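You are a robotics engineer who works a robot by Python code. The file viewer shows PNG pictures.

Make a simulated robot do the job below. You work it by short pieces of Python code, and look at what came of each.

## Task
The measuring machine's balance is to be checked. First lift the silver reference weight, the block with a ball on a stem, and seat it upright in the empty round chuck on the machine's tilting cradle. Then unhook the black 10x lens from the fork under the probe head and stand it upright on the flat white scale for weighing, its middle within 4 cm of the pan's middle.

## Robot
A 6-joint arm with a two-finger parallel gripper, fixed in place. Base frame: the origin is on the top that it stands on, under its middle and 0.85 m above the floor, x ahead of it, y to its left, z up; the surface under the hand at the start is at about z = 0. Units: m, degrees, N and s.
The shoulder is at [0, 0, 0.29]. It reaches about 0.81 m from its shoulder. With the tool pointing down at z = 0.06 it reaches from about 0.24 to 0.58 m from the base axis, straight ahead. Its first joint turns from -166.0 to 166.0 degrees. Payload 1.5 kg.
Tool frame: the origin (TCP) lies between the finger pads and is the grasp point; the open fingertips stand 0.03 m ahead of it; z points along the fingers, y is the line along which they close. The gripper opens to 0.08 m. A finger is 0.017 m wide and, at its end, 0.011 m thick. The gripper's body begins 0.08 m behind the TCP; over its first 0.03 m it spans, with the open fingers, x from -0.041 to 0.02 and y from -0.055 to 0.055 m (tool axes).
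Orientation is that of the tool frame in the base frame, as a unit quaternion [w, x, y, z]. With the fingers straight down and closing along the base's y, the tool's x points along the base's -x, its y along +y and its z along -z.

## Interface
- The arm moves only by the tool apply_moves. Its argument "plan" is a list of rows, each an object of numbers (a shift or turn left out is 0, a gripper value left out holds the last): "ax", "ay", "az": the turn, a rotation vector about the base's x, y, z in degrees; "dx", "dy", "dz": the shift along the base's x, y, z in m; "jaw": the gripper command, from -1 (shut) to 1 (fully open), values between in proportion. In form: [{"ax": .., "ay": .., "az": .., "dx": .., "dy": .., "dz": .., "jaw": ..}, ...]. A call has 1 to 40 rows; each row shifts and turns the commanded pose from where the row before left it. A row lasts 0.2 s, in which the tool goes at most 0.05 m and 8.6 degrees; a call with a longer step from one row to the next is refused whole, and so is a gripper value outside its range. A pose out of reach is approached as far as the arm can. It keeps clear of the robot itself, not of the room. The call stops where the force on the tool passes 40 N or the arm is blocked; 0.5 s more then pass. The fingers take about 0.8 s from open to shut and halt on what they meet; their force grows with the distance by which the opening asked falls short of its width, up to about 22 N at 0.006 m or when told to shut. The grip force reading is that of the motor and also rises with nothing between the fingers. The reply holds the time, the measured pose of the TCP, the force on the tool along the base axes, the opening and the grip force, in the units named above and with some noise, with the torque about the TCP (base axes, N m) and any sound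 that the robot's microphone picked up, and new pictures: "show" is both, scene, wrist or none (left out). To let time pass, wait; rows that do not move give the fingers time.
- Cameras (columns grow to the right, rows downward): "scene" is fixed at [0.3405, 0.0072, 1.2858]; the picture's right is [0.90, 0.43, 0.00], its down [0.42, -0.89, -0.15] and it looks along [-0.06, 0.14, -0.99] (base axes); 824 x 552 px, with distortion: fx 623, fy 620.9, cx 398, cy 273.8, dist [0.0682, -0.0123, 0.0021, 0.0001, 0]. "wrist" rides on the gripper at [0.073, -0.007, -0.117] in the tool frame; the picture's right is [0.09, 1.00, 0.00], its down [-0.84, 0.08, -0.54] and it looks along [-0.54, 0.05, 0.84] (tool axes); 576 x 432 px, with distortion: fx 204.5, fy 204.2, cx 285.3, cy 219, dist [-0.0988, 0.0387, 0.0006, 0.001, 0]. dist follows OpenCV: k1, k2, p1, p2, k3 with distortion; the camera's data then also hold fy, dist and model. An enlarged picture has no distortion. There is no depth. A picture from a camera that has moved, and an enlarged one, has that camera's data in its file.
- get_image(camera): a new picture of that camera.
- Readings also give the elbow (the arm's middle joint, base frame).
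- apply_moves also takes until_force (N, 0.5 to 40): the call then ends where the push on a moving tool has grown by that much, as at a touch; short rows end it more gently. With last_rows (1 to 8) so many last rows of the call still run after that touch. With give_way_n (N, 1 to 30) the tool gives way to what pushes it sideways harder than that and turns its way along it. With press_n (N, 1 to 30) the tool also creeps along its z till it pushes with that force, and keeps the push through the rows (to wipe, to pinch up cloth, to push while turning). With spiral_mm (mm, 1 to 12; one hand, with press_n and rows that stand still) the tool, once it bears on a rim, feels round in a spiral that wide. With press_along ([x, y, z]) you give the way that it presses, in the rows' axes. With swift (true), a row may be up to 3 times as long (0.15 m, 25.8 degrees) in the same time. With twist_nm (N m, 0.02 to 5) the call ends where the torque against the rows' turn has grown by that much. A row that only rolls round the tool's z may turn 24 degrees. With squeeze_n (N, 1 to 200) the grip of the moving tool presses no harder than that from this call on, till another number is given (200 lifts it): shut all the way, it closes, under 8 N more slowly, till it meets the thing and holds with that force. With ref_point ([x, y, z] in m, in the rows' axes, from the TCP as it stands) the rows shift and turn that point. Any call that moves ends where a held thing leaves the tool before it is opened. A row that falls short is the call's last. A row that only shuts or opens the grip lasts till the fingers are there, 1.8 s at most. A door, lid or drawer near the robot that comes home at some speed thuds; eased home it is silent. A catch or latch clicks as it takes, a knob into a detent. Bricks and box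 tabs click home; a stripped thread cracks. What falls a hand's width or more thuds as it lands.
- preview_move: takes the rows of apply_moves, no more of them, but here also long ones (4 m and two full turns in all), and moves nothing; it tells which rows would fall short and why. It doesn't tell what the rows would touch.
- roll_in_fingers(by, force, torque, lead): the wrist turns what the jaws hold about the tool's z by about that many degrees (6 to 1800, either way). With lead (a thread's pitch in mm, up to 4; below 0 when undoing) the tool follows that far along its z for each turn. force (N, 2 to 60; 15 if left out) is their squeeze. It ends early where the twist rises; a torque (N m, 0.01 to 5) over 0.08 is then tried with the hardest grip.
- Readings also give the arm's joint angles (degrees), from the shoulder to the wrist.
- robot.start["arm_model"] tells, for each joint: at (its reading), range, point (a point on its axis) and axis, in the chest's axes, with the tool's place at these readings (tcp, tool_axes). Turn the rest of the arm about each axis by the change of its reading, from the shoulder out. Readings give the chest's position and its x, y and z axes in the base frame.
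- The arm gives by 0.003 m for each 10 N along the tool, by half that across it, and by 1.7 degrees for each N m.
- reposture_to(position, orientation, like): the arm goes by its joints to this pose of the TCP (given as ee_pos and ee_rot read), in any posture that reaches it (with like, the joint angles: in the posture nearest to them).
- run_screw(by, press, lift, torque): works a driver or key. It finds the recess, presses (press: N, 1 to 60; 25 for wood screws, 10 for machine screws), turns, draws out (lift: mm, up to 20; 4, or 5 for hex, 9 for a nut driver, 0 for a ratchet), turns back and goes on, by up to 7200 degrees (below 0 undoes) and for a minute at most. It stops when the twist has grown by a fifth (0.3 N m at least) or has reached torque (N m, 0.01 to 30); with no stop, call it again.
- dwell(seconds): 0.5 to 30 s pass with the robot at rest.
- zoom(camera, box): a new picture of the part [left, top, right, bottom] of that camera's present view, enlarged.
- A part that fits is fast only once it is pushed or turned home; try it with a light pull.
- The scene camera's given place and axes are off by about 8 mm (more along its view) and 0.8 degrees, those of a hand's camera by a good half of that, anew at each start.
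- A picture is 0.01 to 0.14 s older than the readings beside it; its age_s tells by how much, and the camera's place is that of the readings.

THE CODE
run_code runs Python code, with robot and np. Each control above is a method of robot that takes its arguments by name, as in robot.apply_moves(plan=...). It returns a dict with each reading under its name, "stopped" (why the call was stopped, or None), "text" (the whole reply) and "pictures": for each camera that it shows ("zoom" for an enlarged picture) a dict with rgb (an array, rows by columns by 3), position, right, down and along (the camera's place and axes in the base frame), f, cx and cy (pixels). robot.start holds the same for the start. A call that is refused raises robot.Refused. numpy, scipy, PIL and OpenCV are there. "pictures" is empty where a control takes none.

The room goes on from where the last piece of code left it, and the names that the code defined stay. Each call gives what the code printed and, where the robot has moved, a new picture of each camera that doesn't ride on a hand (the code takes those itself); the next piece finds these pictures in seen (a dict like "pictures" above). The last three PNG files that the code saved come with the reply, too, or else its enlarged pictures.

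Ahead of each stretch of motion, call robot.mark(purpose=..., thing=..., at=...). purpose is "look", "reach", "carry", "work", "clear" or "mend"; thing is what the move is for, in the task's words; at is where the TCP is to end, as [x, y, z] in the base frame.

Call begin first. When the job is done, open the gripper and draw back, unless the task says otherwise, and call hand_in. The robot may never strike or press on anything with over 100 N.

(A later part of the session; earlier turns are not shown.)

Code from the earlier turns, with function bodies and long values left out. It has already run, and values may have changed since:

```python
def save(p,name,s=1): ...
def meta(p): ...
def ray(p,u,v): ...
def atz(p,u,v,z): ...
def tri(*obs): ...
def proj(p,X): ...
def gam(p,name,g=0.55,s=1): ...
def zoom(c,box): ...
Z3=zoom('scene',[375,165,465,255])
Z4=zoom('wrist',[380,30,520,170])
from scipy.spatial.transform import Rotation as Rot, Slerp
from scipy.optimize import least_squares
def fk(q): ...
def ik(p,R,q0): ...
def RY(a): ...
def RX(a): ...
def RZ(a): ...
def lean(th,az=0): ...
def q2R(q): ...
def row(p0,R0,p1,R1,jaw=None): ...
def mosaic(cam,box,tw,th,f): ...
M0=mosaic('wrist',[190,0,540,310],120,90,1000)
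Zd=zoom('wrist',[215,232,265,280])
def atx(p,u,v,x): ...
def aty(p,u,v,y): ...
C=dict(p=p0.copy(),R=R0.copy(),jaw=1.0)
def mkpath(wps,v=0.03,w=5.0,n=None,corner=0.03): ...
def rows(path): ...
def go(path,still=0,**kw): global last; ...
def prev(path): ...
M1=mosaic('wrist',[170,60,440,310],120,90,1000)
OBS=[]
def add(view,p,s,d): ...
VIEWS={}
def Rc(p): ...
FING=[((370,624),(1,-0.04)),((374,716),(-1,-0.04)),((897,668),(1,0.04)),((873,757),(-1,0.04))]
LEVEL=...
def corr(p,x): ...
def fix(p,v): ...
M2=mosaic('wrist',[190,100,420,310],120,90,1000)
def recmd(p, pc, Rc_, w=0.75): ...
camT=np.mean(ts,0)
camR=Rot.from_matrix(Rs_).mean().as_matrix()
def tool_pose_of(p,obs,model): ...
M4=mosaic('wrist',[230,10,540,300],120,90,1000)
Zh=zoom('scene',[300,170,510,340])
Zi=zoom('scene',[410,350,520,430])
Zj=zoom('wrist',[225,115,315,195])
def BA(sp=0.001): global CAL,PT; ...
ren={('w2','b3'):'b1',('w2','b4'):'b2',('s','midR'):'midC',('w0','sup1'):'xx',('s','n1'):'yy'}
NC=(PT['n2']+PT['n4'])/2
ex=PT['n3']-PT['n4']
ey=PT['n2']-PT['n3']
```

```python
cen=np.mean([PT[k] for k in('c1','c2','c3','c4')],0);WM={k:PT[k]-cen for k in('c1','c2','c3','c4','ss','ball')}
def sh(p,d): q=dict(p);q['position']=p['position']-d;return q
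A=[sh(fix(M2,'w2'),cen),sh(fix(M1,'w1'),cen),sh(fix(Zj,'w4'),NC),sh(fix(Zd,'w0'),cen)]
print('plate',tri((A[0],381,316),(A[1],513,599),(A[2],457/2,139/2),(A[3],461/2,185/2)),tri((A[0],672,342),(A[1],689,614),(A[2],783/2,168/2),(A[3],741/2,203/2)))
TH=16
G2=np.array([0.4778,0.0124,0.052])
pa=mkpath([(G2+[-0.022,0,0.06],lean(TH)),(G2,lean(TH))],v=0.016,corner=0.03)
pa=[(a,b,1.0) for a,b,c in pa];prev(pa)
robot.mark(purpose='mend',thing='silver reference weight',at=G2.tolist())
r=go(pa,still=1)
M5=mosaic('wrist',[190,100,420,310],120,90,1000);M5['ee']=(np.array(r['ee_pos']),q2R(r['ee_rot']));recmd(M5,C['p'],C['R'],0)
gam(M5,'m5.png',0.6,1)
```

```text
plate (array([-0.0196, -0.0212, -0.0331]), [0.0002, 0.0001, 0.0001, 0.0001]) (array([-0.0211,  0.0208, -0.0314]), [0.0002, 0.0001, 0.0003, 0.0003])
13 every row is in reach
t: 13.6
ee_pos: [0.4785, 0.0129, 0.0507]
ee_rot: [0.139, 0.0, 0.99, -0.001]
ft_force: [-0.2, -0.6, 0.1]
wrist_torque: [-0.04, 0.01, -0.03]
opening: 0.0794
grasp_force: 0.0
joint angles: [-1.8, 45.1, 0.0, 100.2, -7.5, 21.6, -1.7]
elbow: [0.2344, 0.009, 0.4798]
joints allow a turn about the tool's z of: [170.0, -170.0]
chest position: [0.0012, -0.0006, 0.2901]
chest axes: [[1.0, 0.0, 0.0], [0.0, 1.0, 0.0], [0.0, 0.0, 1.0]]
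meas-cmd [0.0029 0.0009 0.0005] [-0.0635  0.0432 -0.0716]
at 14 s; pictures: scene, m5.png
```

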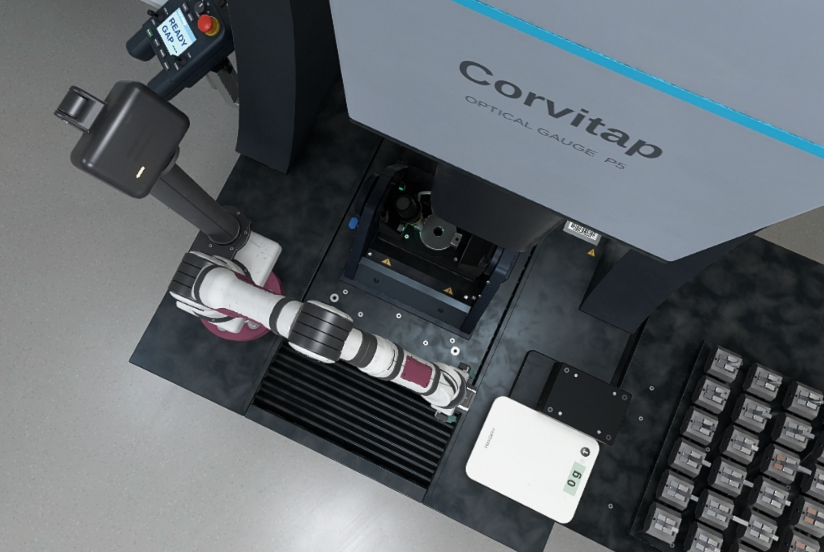

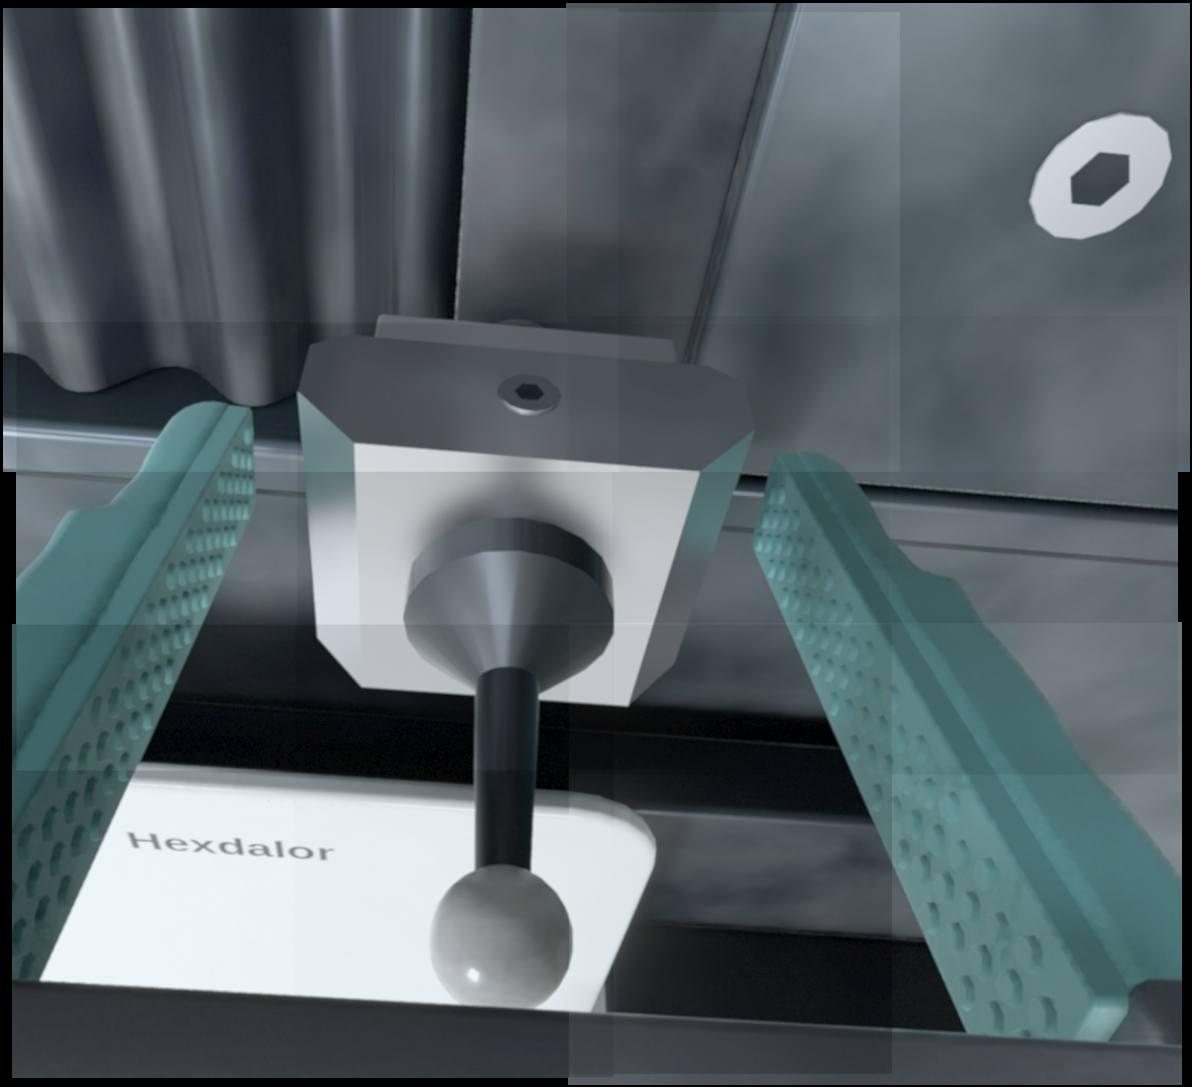

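```python
o5=dict(ss=(529,392),c1=(699,471),c2=(629,706),c3=(361,687),c4=(354,443),ball=(501,940))
t,Q=tool_pose_of(M5,o5,WM)
print('top centre rel TCP (base axes)',lean(TH)@t,Rot.from_matrix(lean(TH)@Q).as_rotvec(degrees=True))
t,Q=tool_pose_of(M2,dict(ss=(527.5,398),c1=(694,479),c2=(626,698),c3=(362,680),c4=(355,450),ball=(497,937)),WM)
print('earlier',lean(18)@t,Rot.from_matrix(lean(18)@Q).as_rotvec(degrees=True))
print(M5['position']-M5['ee'][1]@camT)
```

```text
rms 0.4068420865640505
top centre rel TCP (base axes) [ 0.0055  0.     -0.0024] [ 0.0681 -0.5936  0.0529]
rms 0.2598719885233682
earlier [ 0.0077 -0.     -0.0041] [ 0.1351 -0.322  -0.0107]
[0.4807 0.0131 0.0525]
at 14 s; pictures: none, as the robot has not moved
```

```python
def jpath(path,q=None):
    q=np.array(last['joint angles'] if q is None else q,float)
    for a,b,c in path:
        q,cost=ik(a,b,q);print(a,q.round(0),'!' if cost>1e-7 else '')
    return q
pa=mkpath([(G2+[-0.004,0,0.04],lean(TH)),([0.37,0.08,0.165],lean(TH)),([0.308,0.19,0.195],lean(TH))],v=0.02,corner=0.04);prev(pa);jpath(pa)
```

```text
19 every row is in reach
[0.4774 0.0124 0.0552] [ -2.  44.   0. 101.  -7.  22.  -3.] 
[0.4759 0.0129 0.0645] [ -2.  43.   0. 101.  -7.  23.  -3.] 
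[0.4716 0.0149 0.0787] [ -2.  40.   0. 103.  -8.  25.  -3.] 
[0.4637 0.0194 0.0935] [ -3.  37.   0. 105.  -9.  26.  -2.] 
[0.4528 0.0262 0.106 ] [ -4.  34.   0. 107.  -9.  26.  -1.] 
[0.4391 0.035  0.1164] [ -5.  31.   0. 110. -10.  27.   2.] 
[0.425  0.0442 0.1264] [ -7.  28.   0. 113. -12.  27.   4.] 
[0.4108 0.0534 0.1363] [ -9.  25.   0. 116. -13.  27.   7.] 
[0.3967 0.0627 0.1462] [-11.  21.   0. 119. -14.  28.  10.] 
[0.3833 0.0731 0.1553] [-13.  19.   0. 121. -16.  29.  12.] 
[0.3711 0.0853 0.1631] [-15.  16.   0. 122. -17.  30.  16.] 
[0.36   0.0994 0.1695] [-18.  14.   0. 123. -19.  32.  19.] 
[0.3502 0.1152 0.1746] [-22.  13.   0. 124. -21.  33.  23.] 
[0.3408 0.1318 0.1791] [-25.  12.   0. 124. -23.  35.  27.] 
[0.3314 0.1484 0.1837] [-29.  12.   0. 124. -24.  36.  31.] 
[0.3221 0.1651 0.1882] [-32.  11.   0. 123. -26.  38.  35.] 
[0.3142 0.1789 0.192 ] [-35.  11.   0. 123. -27.  40.  38.] 
[0.3096 0.1872 0.1942] [-37.  11.   0. 122. -27.  41.  39.] 
[0.308 0.19  0.195] [-38.  11.   0. 122. -28.  41.  40.]
at 14 s; pictures: scene
```

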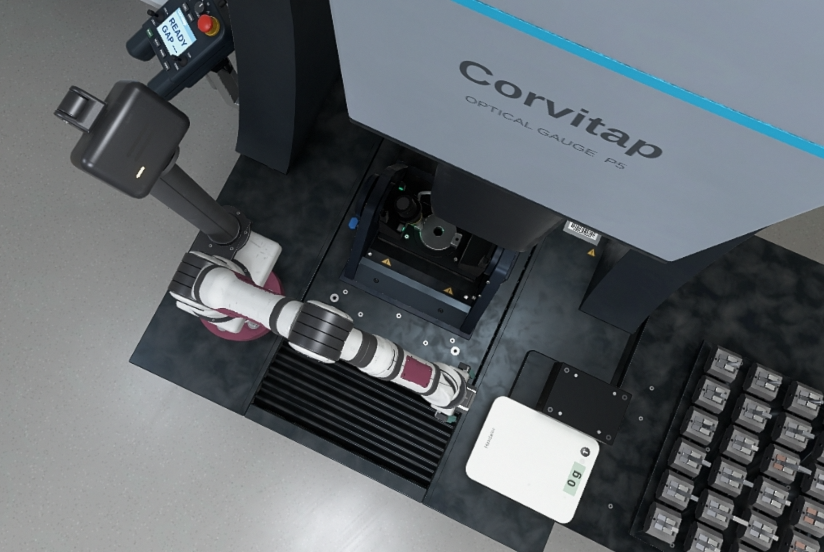

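```python
r=go([(C['p'],C['R'],-1)])
if 0.05<r['opening']<0.062:
    robot.mark(purpose='carry',thing='silver reference weight',at=[0.303,0.2806,0.144])
    pa=mkpath([(G2+[-0.004,0,0.04],lean(TH)),([0.37,0.08,0.165],lean(TH)),([0.308,0.19,0.195],lean(TH))],v=0.02,corner=0.04)
    r=go(pa,still=2)
    M6=mosaic('wrist',[215,10,540,310],120,90,1000);M6['ee']=(np.array(r['ee_pos']),q2R(r['ee_rot']));recmd(M6,C['p'],C['R'],0)
    gam(M6,'m6.png',0.55,1)
    Zk=zoom('scene',[300,170,510,340]); gam(Zk,'zk.png',0.6,1.5)
    F=fix(M6,'w')
    for k in ['hole','lug','s1','s3','led','ltop','scL','scR','sup1','sup2','dkR']:print(k,proj(F,PT[k]))
```

```text
t: 14.8
ee_pos: [0.4785, 0.0128, 0.0506]
ee_rot: [0.139, 0.0, 0.99, -0.001]
ft_force: [-0.9, 0.1, 0.7]
mean force: [-0.09, 0.08, 0.16]
wrist_torque: [-0.02, -0.05, -0.02]
opening: 0.0565
grasp_force: 21.6
joint angles: [-1.8, 45.1, 0.0, 100.2, -7.5, 21.6, -1.7]
elbow: [0.2311, 0.0063, 0.4806]
joints allow a turn about the tool's z of: [170.0, -170.0]
chest position: [0.0012, -0.0006, 0.2901]
chest axes: [[1.0, 0.0, 0.0], [0.0, 1.0, 0.0], [0.0, 0.0, 1.0]]
t: 19.1
ee_pos: [0.309, 0.1905, 0.196]
ee_rot: [0.139, 0.0, 0.99, -0.001]
ft_force: [-0.1, -0.3, -3.9]
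mean force: [0.29, 0.53, -4.63]
wrist_torque: [0.01, 0.03, 0.01]
opening: 0.0565
grasp_force: 22.0
joint angles: [-37.8, 10.9, 0.0, 121.6, -27.7, 41.9, 39.7]
elbow: [0.0665, 0.0557, 0.5778]
joints allow a turn about the tool's z of: [130.0, -210.0]
chest position: [0.0012, -0.0006, 0.2901]
chest axes: [[1.0, 0.0, 0.0], [0.0, 1.0, 0.0], [0.0, 0.0, 1.0]]
meas-cmd [0.0019 0.002  0.0016] [-0.0346  0.0306 -0.0628]
hole [[872.9666 756.5609]]
lug [[794.9535 932.1359]]
s1 [[789.769  366.5678]]
s3 [[622.2909 884.8286]]
led [[2035.5134  117.3199]]
ltop [[1668.9403  422.1716]]
scL [[ 485.8285 -181.1175]]
scR [[384.9497 944.8512]]
sup1 [[ 380.7433 1162.5347]]
sup2 [[ 471.6468 1284.2168]]
dkR [[245.5314 795.3607]]
at 19 s; pictures: scene, m6.png, zk.png
```

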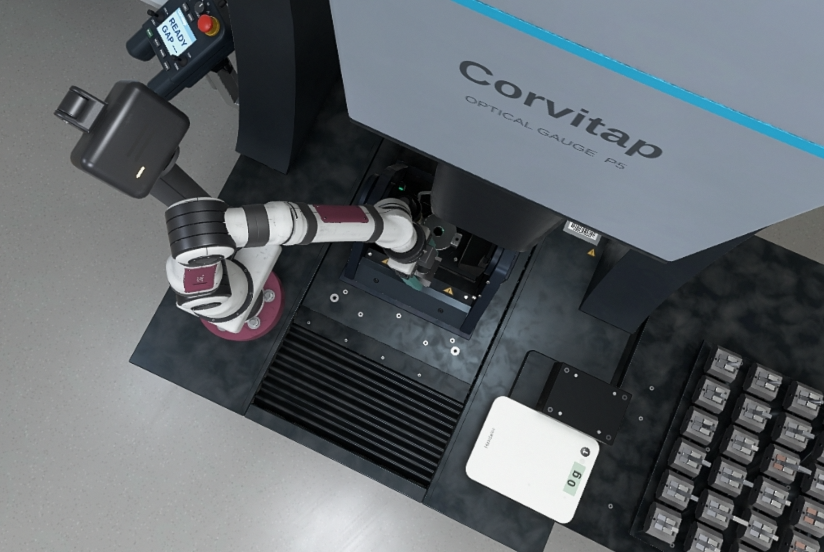

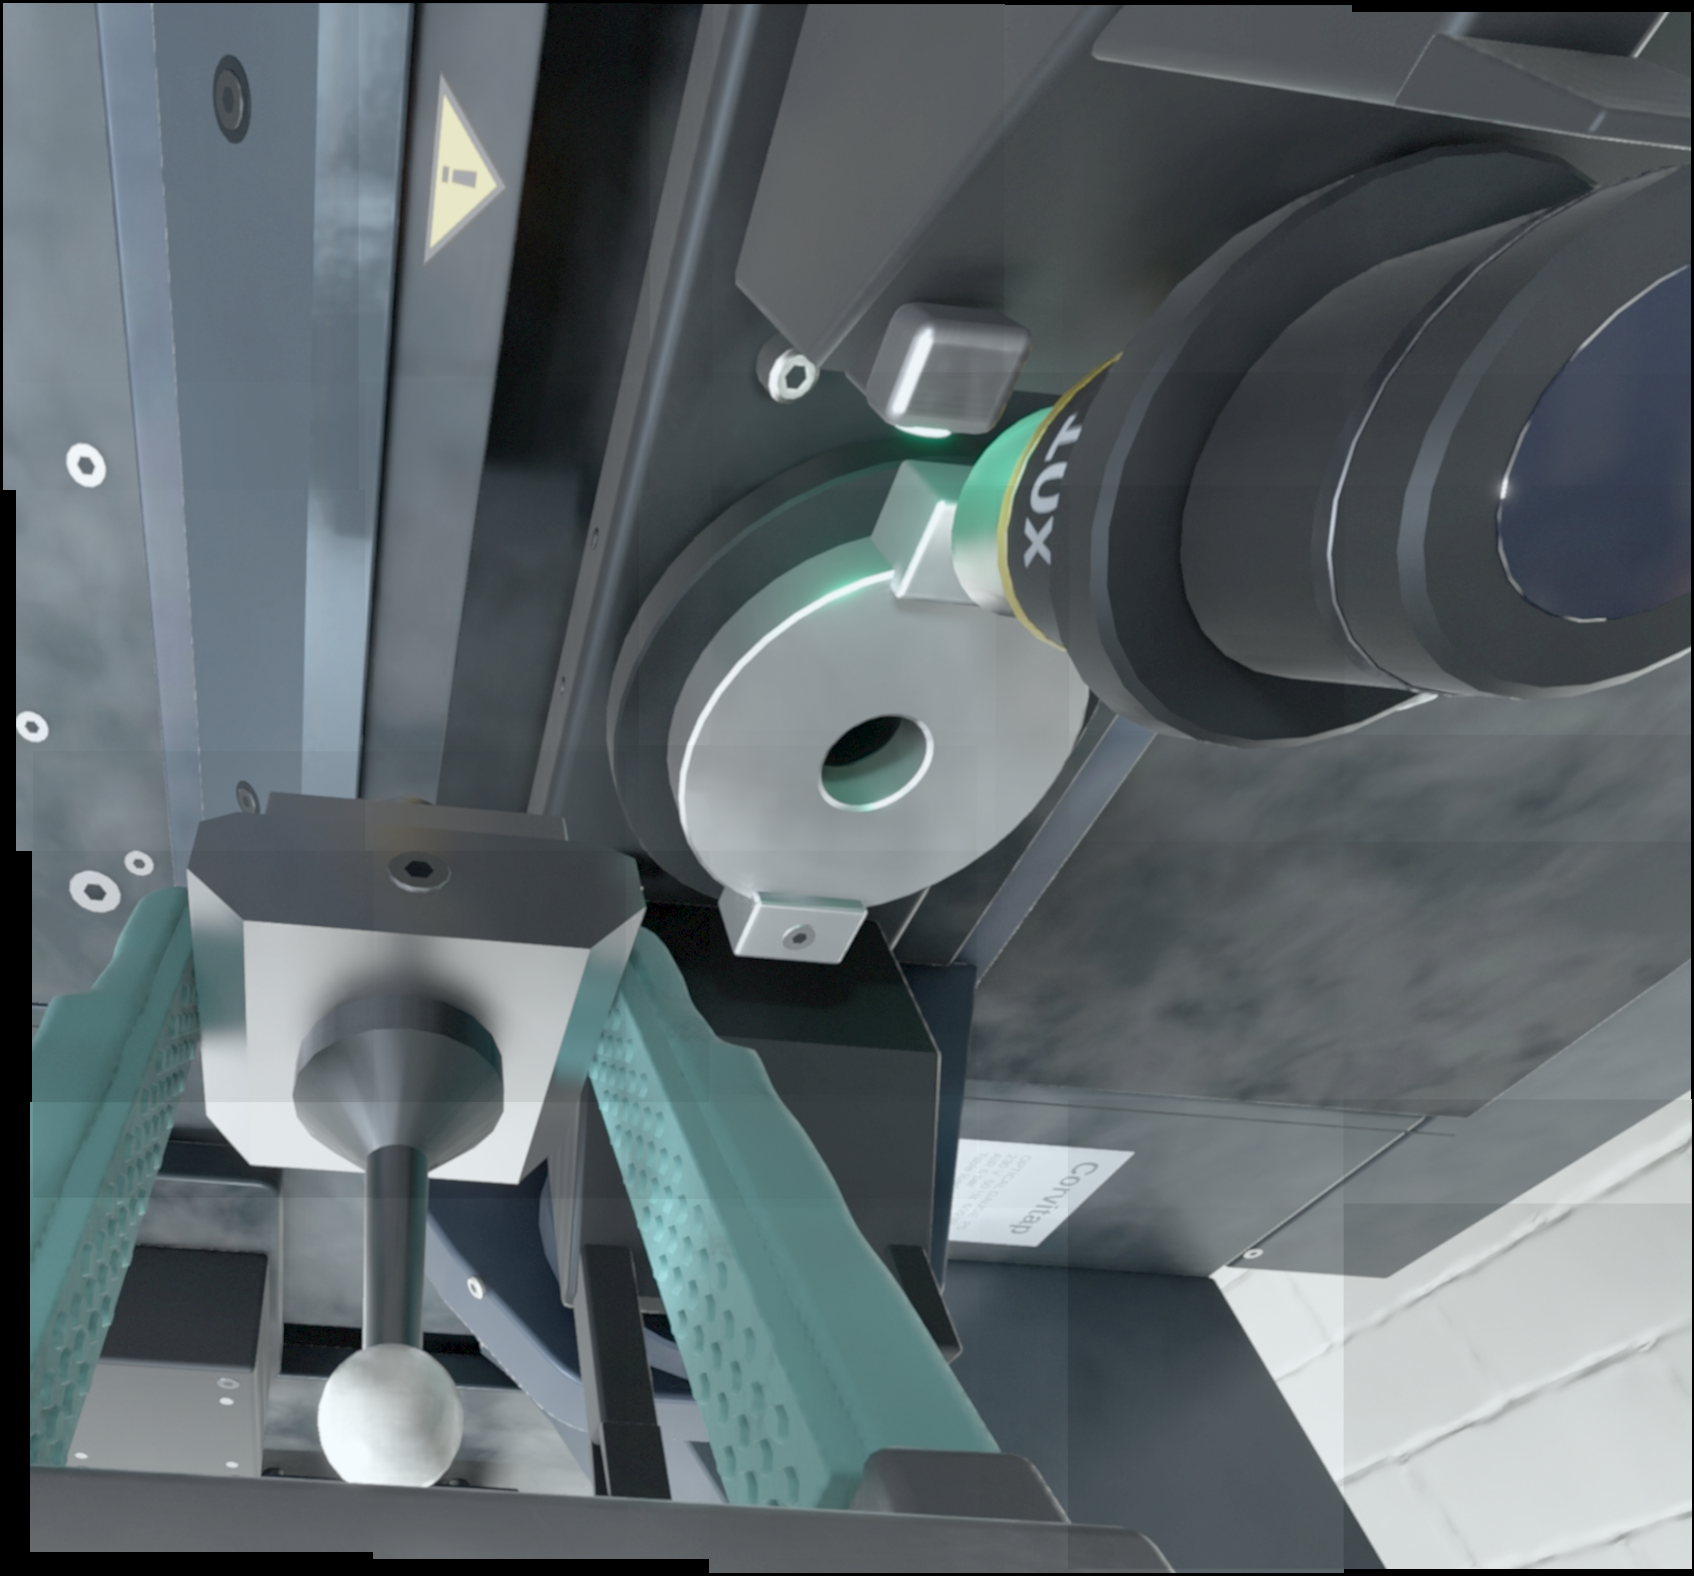

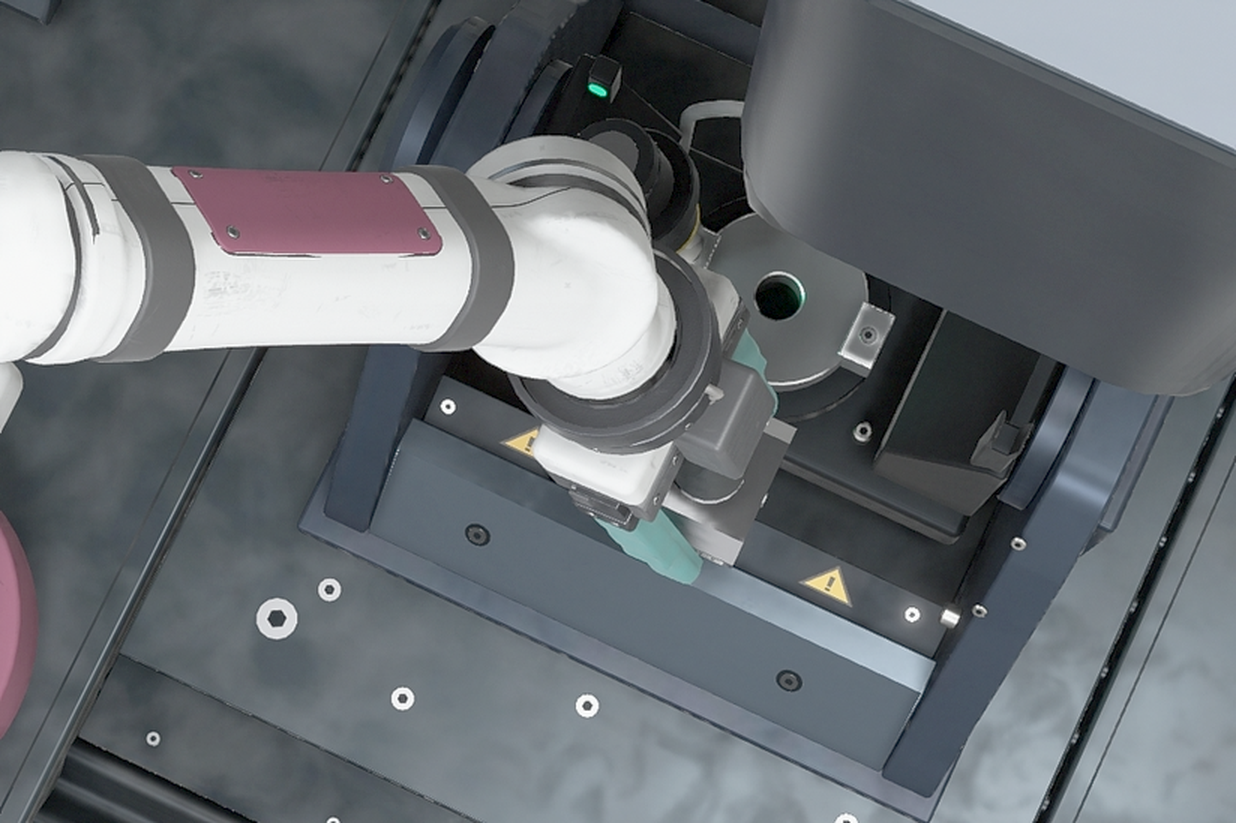

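```python
add('w5',M5,1,dict(nss=(529,392),n1=(699,471),n2=(629,706),n3=(361,687),n4=(354,443),nball=(501,940),bigR=(1100,178)))
add('w6',M6,1,dict(hole=(877,762),lug=(798.5,937.5),s1=(794.5,375.5),dkL=(229,100),midC=(86,465),midR=(32,726.5),bigR=(95,891.5),smR=(139,863),sup2=(475,1288),b3=(228,1383),b4=(226,1401),b7=(232,1465),b5=(81,1456),back=(1253,1253.5)))
add('w0',M0,.75,dict(back=(1068.5,945),sup2=(692.5,805)))
BA()
for k in ['hole','ltop','lug','s1','s3','led','T']:print(k,PT[k])
F6=fix(M6,'w6')
o6=dict(ss=(419,870),c1=(589,949),c2=(519,1184),c3=(251,1165),c4=(244,921),ball=(390.5,1418))
tW,QW=tool_pose_of(M6,o6,WM);print('top centre rel TCP',lean(TH)@tW,Rot.from_matrix(lean(TH)@QW).as_rotvec(degrees=True))
def tool_of(F):
    o=camT+camR@CAL['w'][:3];R=camR@Rot.from_rotvec(CAL['w'][3:]).as_matrix();Rt=Rc(F)@R.T;return F['position']-Rt@o,Rt
pt,Rt=tool_of(F6);print('tool by vision',pt,'cmd',C['p'])
tip=pt+Rt@tW+[0,0,-0.0545];print('tip',tip,'to hole',PT['hole']-tip)
print('hole rim',[np.linalg.norm(atz(F6,*uv,PT['hole'][2])-PT['hole']).round(4) for uv in [(822,775),(930,748),(890,717),(862,806)]])
print('lugL',atz(F6,897,598,0.1135),atz(F6,943,502,0.1135),'lugR',atz(F6,759,903,0.1135),atz(F6,865,911,0.1135))
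Zl=zoom('wrist',[385,20,576,200]); gam(Zl,'zl.png',0.5,2.5)
```

```text
cost 18.597963046839677
s [-0.0018  0.0004 -0.008 ] [-0.1543  0.5908 -0.0395]
w [-0.0018  0.0041  0.0072] [-0.0277 -0.2421  0.1011]
w0 base err [0.0008 0.0002 0.0003] [ 0.0707  0.0114 -0.0119]
w1 base err [-0.0004 -0.0004  0.0003] [-0.0696  0.0249  0.0609]
w2 base err [0.0003 0.0015 0.0004] [0.031  0.0002 0.0263]
w3 base err [ 0.     -0.0001  0.0001] [ 0.0109 -0.029   0.0064]
w4 base err [ 0.0006 -0.0002 -0.0001] [-0.094   0.0241 -0.0059]
w5 base err [-0.0013 -0.0002 -0.0009] [ 0.044  -0.0203 -0.1049]
w6 base err [-0.0002 -0.0005 -0.0003] [-0.0087 -0.0037 -0.066 ]
hole [0.3091 0.2809 0.1103]
ltop [0.2315 0.2801 0.1969]
lug [0.3481 0.28   0.1155]
s1 [0.2563 0.2503 0.0836]
s3 [0.3629 0.2502 0.0836]
led [0.2141 0.3093 0.1758]
T [0.7446 0.0208 0.0465]
rms 0.4042017638421868
top centre rel TCP [ 0.0055  0.0002 -0.0023] [ 0.2477 -0.6448  0.0433]
tool by vision [0.3097 0.1912 0.1962] cmd [0.308 0.19  0.195]
tip [0.3152 0.1914 0.1395] to hole [-0.0061  0.0894 -0.0291]
hole rim [np.float64(0.0099), np.float64(0.0093), np.float64(0.0091), np.float64(0.0096)]
lugL [0.2785 0.2691 0.1135] [0.2641 0.2694 0.1135] lugR [0.3414 0.2692 0.1135] [0.3412 0.2922 0.1135]
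at 19 s; pictures: zl.png
```

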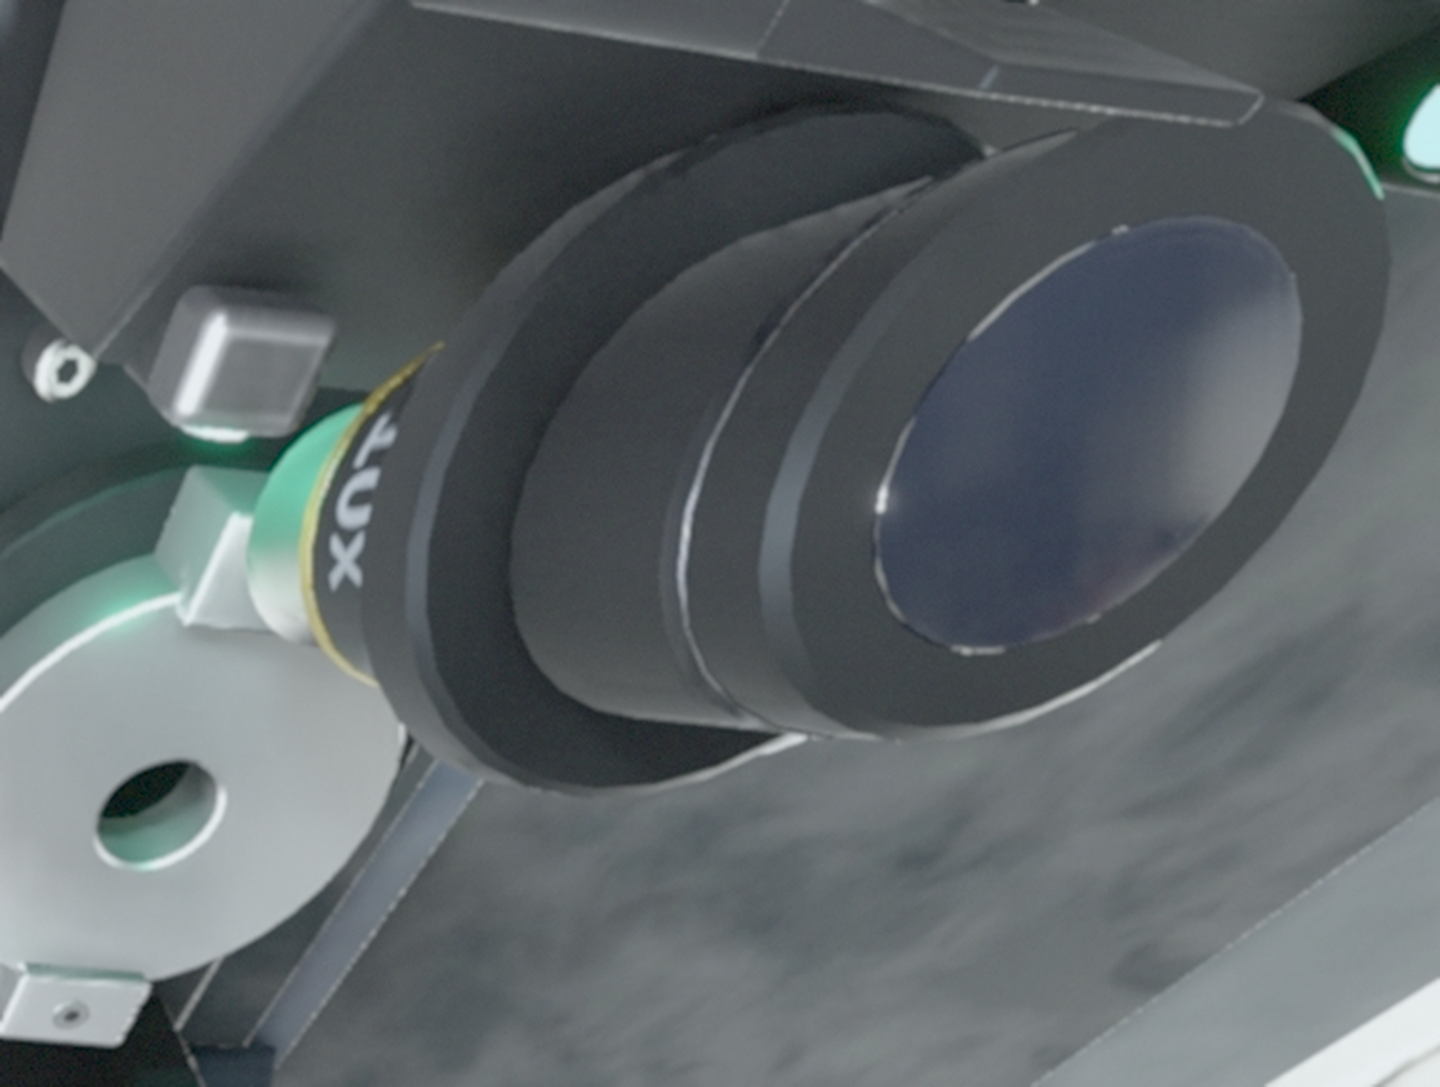

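```python
LO=[('glass',Zl,'w6',2.5,[(877,545),(900,445),(970,338),(1060,262),(1180,217),(1270,238),(1301,310),(1275,430),(1190,548),(1095,620),(980,652),(905,622)]),
('glass',Z3,'s',1.5,[(404,355),(420,310),(470,293),(510,312),(519,345),(500,385),(455,404),(415,388)]),
('glass',Z4,'w0',2,[(692,310),(712,255),(765,231),(803,252),(810,290),(785,345),(740,366),(703,348)]),
('top',Zl,'w6',2.5,[(792,570),(815,450),(880,340),(815,685),(900,725),(1388,260),(1340,430)]),
('top',Z3,'s',1.5,[(382,355),(470,271),(548,335),(455,426)]),
('neck',Zl,'w6',2.5,[(511,560),(535,440),(600,345),(720,255),(530,660),(580,705)]),
('neck',Z3,'s',1.5,[(440,462),(500,481),(560,455),(586,400),(575,350)]),
('neck',Z4,'w0',2,[(556,375),(575,320),(580,435),(630,452)]),
('ctop',Zl,'w6',2.5,[(428,570),(450,450),(440,680),(500,760),(600,788)]),
('ctop',Z4,'w0',2,[(526,400),(545,320),(560,470)]),
('ctop',Z3,'s',1.5,[(530,289),(590,315),(620,370),(600,460),(520,512),(440,500)]),
('cbot',Zl,'w6',2.5,[(362,590),(380,480),(385,700)]),('cbot',Z4,'w0',2,[(488,400),(505,455)]),('cbot',Z3,'s',1.5,[(635,400),(600,490),(520,532)]),
('yel',Zl,'w6',2.5,[(306,560),(325,465),(375,398),(435,348),(325,645),(370,682)]),
('yel',Z4,'w0',2,[(443,430),(460,380),(490,356),(462,485),(505,503),(535,495)]),
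('yel',Z3,'s',1.5,[(510,534),(555,539),(600,518),(628,482),(634,440)]),
('nose',Zl,'w6',2.5,[(249,555),(270,475),(320,425),(265,620),(300,643)]),
('nose',Z4,'w0',2,[(398,465),(412,425),(412,503),(445,515)]),('nose',Z3,'s',1.5,[(540,545),(575,559),(620,540),(642,500)])]
CN=['glass','top','neck','ctop','cbot','yel','nose']
def fitlens(LO):
    rays=[(CN.index(n),)+ray(fix(p,v),u/s,w/s) for n,p,v,s,pts in LO for u,w in pts]
    def f(x):
        a=np.r_[x[3:5],1];a/=np.linalg.norm(a);S=np.r_[0,x[5:11]];r=[]
        for i,o,d in rays:
            c=x[:3]-a*S[i];X=o+d*((c-o)@a)/(d@a);r.append(np.linalg.norm(X-c)-x[11+i])
        return np.array(r)*1000
    s=least_squares(f,np.r_[PT['ltop'],-0.45,0,0,0.03,0.03,0.038,0.06,0.08,0.01,0.015,0.015,0.022,0.022,0.017,0.012],x_scale=0.01,loss='soft_l1',f_scale=0.3);x=s.x
    a=np.r_[x[3:5],1];a/=np.linalg.norm(a);S=np.r_[0,x[5:11]]
    print('rms mm',np.sqrt(np.mean(s.fun**2)),'top',x[:3],'axis',a,np.degrees(np.arccos(a[2])))
    for i,n in enumerate(CN):print(n,round(S[i],4),round(x[11+i],4),x[:3]-a*S[i],'xmax',round((x[:3]-a*S[i])[0]+x[11+i]*a[2],4))
    return x[:3],a,S,x[11:]
LT,LA,LS,LR=fitlens(LO)
print('upost',tri((fix(Z3,'s'),330/1.5,412/1.5),(fix(Z4,'w0'),752/2,160/2),(fix(Zl,'w6'),1238/2.5,125/2.5)))
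```

```text
rms mm 0.42759782100734933 top [0.2318 0.2799 0.1975] axis [-0.374   0.0011  0.9274] 21.962664037273218
glass 0.0 0.012 [0.2318 0.2799 0.1975] xmax 0.243
top 0.0005 0.0169 [0.232  0.2799 0.1971] xmax 0.2477
neck 0.0255 0.018 [0.2413 0.2799 0.1739] xmax 0.258
ctop 0.0265 0.0245 [0.2417 0.2799 0.173 ] xmax 0.2644
cbot 0.0331 0.026 [0.2442 0.2799 0.1668] xmax 0.2684
yel 0.0583 0.0177 [0.2536 0.2799 0.1435] xmax 0.27
nose 0.0794 0.0134 [0.2615 0.2799 0.1239] xmax 0.274
upost (array([0.2161, 0.2522, 0.2175]), [0.0003, 0.0006, 0.0004])
at 19 s; pictures: none, as the robot has not moved
```

```python
H=np.array([0.3025,0.2797,0.176])
pa=mkpath([([0.3035,0.265,0.186],lean(TH)),(H,lean(TH))],v=0.016,corner=0.015);prev(pa)
r=go(pa,still=2)
M7=mosaic('wrist',[130,0,450,310],120,90,1000);M7['ee']=(np.array(r['ee_pos']),q2R(r['ee_rot']));recmd(M7,C['p'],C['R'],0)
gam(M7,'m7.png',0.55,1)
Zm=zoom('scene',[350,150,510,290]); gam(Zm,'zm.png',0.6,1.5)
F=fix(M7,'w')
for k in ['hole','lug','s1','s3','led','ltop','scL','scR','sup1','sup2','dkR']:print(k,proj(F,PT[k]))
```

```text
9 every row is in reach
t: 21.4
ee_pos: [0.3025, 0.2804, 0.1766]
ee_rot: [0.139, 0.0, 0.99, -0.001]
ft_force: [-0.8, -0.2, -4.3]
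mean force: [-0.44, -0.01, -4.31]
wrist_torque: [0.0, 0.03, 0.02]
opening: 0.0565
grasp_force: 22.0
joint angles: [-49.4, 22.2, 0.0, 109.6, -31.3, 45.8, 51.6]
elbow: [0.0936, 0.1069, 0.5565]
joints allow a turn about the tool's z of: [120.0, -220.0]
chest position: [0.0012, -0.0006, 0.2901]
chest axes: [[1.0, 0.0, 0.0], [0.0, 1.0, 0.0], [0.0, 0.0, 1.0]]
meas-cmd [0.0011 0.0008 0.0004] [-0.0526  0.015  -0.1235]
hole [[846.8593 859.3645]]
lug [[ 823.0803 1039.5866]]
s1 [[687.1834 448.6604]]
s3 [[695.2201 983.22  ]]
led [[1418.7843  190.5363]]
ltop [[944.787  556.5296]]
scL [[ 263.8996 -145.8122]]
scR [[ 519.8642 1035.4554]]
sup1 [[ 480.0785 1267.7905]]
sup2 [[ 542.165 1400.77 ]]
dkR [[360.045  881.3871]]
at 21 s; pictures: scene, m7.png, zm.png
```

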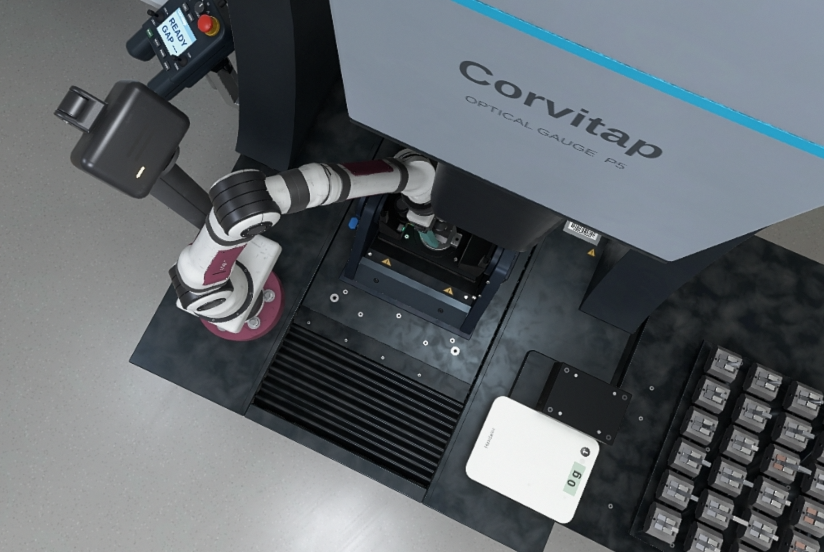

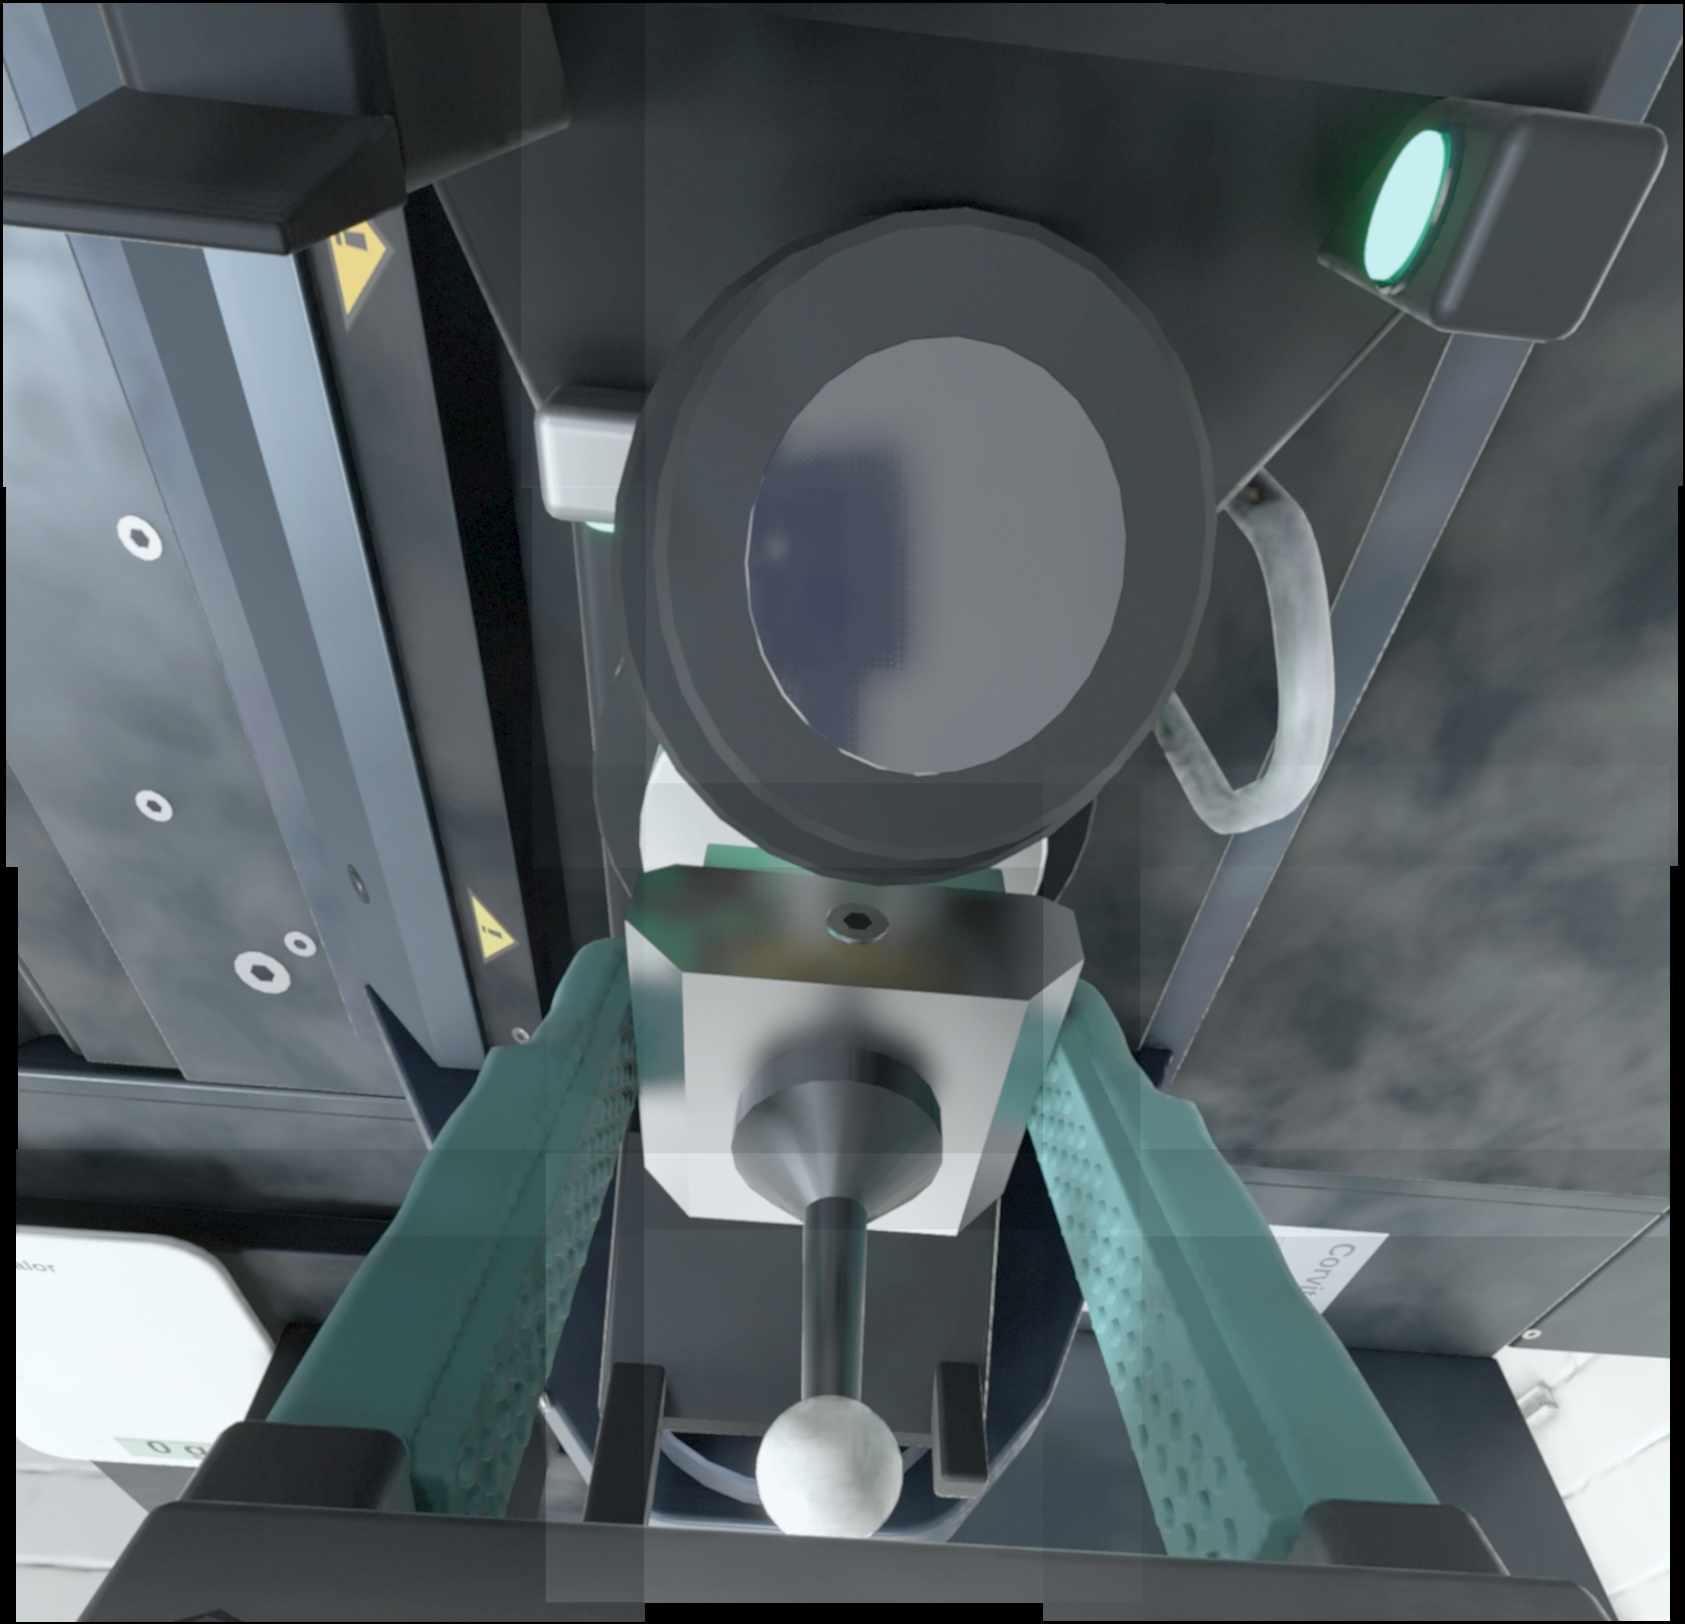

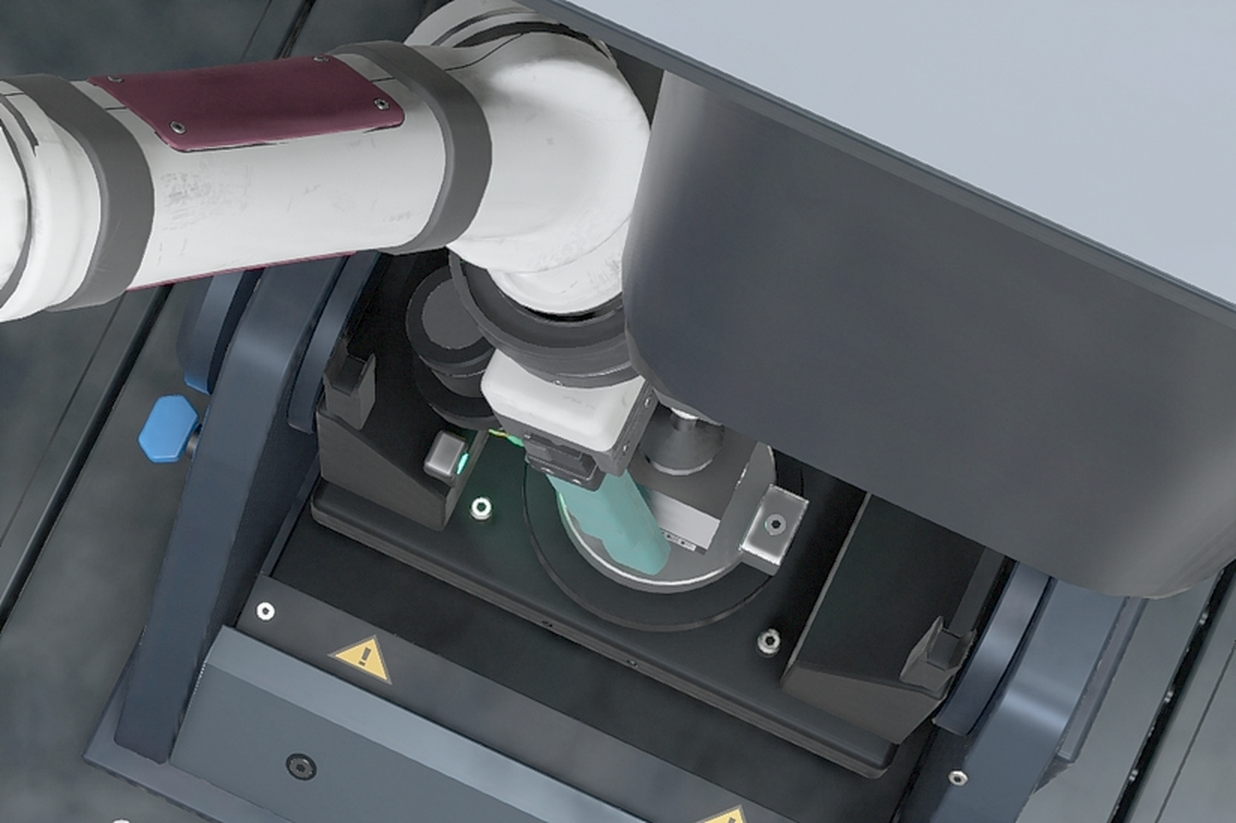

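```python
add('w7',M7,1,dict(midC=(139.5,537.5),midR=(154,805.5),bigR=(262.5,973),smR=(300,944),dkR=(358,883),scR=(520,1035.5),led=(1406,207),back=(1531.5,1334)))
BA()
F7=fix(M7,'w7');pt,Rt=tool_of(F7)
o7=dict(ss=(857,921),c1=(1028,1000),c2=(957,1235),c3=(689,1216),c4=(682,972),ball=(829,1469))
tW,QW=tool_pose_of(M7,o7,WM)
top=pt+Rt@tW;print('tool by vision',pt,'top',top,'hole',PT['hole'],'diff',PT['hole']-top)
print('chuck edge',atz(F7,640,840,PT['hole'][2]),atz(F7,1047,860,PT['hole'][2]))
Fm=fix(Zm,'s')
print('corner pred',proj(Fm,[top+[0.0235,-0.0285,-0.009],top+[0.0235,-0.0285,-0.019],top+[0.0235,-0.0206,0]])*1.5,'lug',proj(Fm,PT['lug'])*1.5)
print('corner seen',atz(Fm,718/1.5,521/1.5,top[2]-0.009)-[0.0235,-0.0285,-0.009])
print('lens glass',[ (lambda o,d:(o+d*((LT-o)@LA)/(d@LA)))(*ray(F7,*uv)) for uv in [(747,565),(1126,540),(950,336),(920,774)]])
```

```text
cost 19.444710131583644
s [-0.0018  0.0005 -0.0073] [-0.1556  0.5955 -0.016 ]
w [-0.0018  0.0042  0.0072] [-0.0368 -0.2601  0.1174]
w0 base err [0.0009 0.0002 0.0001] [ 0.0752  0.02   -0.014 ]
w1 base err [-0.0004 -0.0005  0.0003] [-0.0701  0.0272  0.0619]
w2 base err [0.0003 0.0014 0.0005] [0.0303 0.0014 0.027 ]
w3 base err [ 0.     -0.0001  0.0001] [ 0.0088 -0.0277  0.0066]
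w4 base err [ 0.0007 -0.0002 -0.0002] [-0.0986  0.021  -0.0011]
w5 base err [-0.0012 -0.0002 -0.0008] [ 0.0503 -0.0259 -0.1135]
w6 base err [ 0.     -0.0006 -0.0004] [-0.0089 -0.0059 -0.0673]
w7 base err [-0.0004  0.0002  0.0001] [-0.0009 -0.0101 -0.0049]
rms 0.4492415923149062
tool by vision [0.3032 0.2804 0.1765] top [0.3086 0.2805 0.1742] hole [0.3093 0.2808 0.1104] diff [ 0.0007  0.0002 -0.0638]
chuck edge [0.3085 0.2443 0.1104] [0.3054 0.3164 0.1104]
corner pred [[707.5153 548.7963]
 [704.8286 555.0189]
 [720.5125 520.6461]] lug [[774.9535 524.1391]]
corner seen [0.3078 0.29   0.1742]
lens glass [array([0.2324, 0.268 , 0.1978]), array([0.2293, 0.2915, 0.1965]), array([0.2209, 0.2791, 0.1931]), array([0.243 , 0.2805, 0.202 ])]
at 21 s; pictures: none, as the robot has not moved
```

```python
dz=np.cumsum([0.002,0.0025,0.0025,0.002,0.002,0.0025,0.003,0.0035,0.0035,0.003,0.002,0.0015,0.0015,0.0015,0.0015,0.0015])
pa=[(H+[0.0009*min(1,(i+1)/2),0,-d],lean(TH),-1) for i,d in enumerate(dz)]
r=go(pa,until_force=7)
M8=mosaic('wrist',[130,0,450,310],120,90,1000);M8['ee']=(np.array(r['ee_pos']),q2R(r['ee_rot']))
gam(M8,'m8.png',0.55,0.75)
Zn=zoom('scene',[370,170,490,270]); gam(Zn,'zn.png',0.6,1.5)
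```

```text
t: 25.1
ee_pos: [0.3035, 0.2808, 0.1445]
ee_rot: [0.139, 0.0, 0.99, -0.001]
ft_force: [0.4, 0.0, -3.1]
wrist_torque: [0.03, 0.0, 0.05]
opening: 0.0565
grasp_force: 22.4
joint angles: [-49.2, 26.1, 0.0, 111.3, -32.1, 39.5, 56.4]
elbow: [0.1035, 0.1201, 0.5458]
joints allow a turn about the tool's z of: [110.0, -230.0]
chest position: [0.0012, -0.0006, 0.2901]
chest axes: [[1.0, 0.0, 0.0], [0.0, 1.0, 0.0], [0.0, 0.0, 1.0]]
stopped in row 16: the force on the tool changed by as much as was asked; the commanded pose now lies on the row's line, as far along as the tool got
at 25 s; pictures: scene, m8.png, zn.png
```

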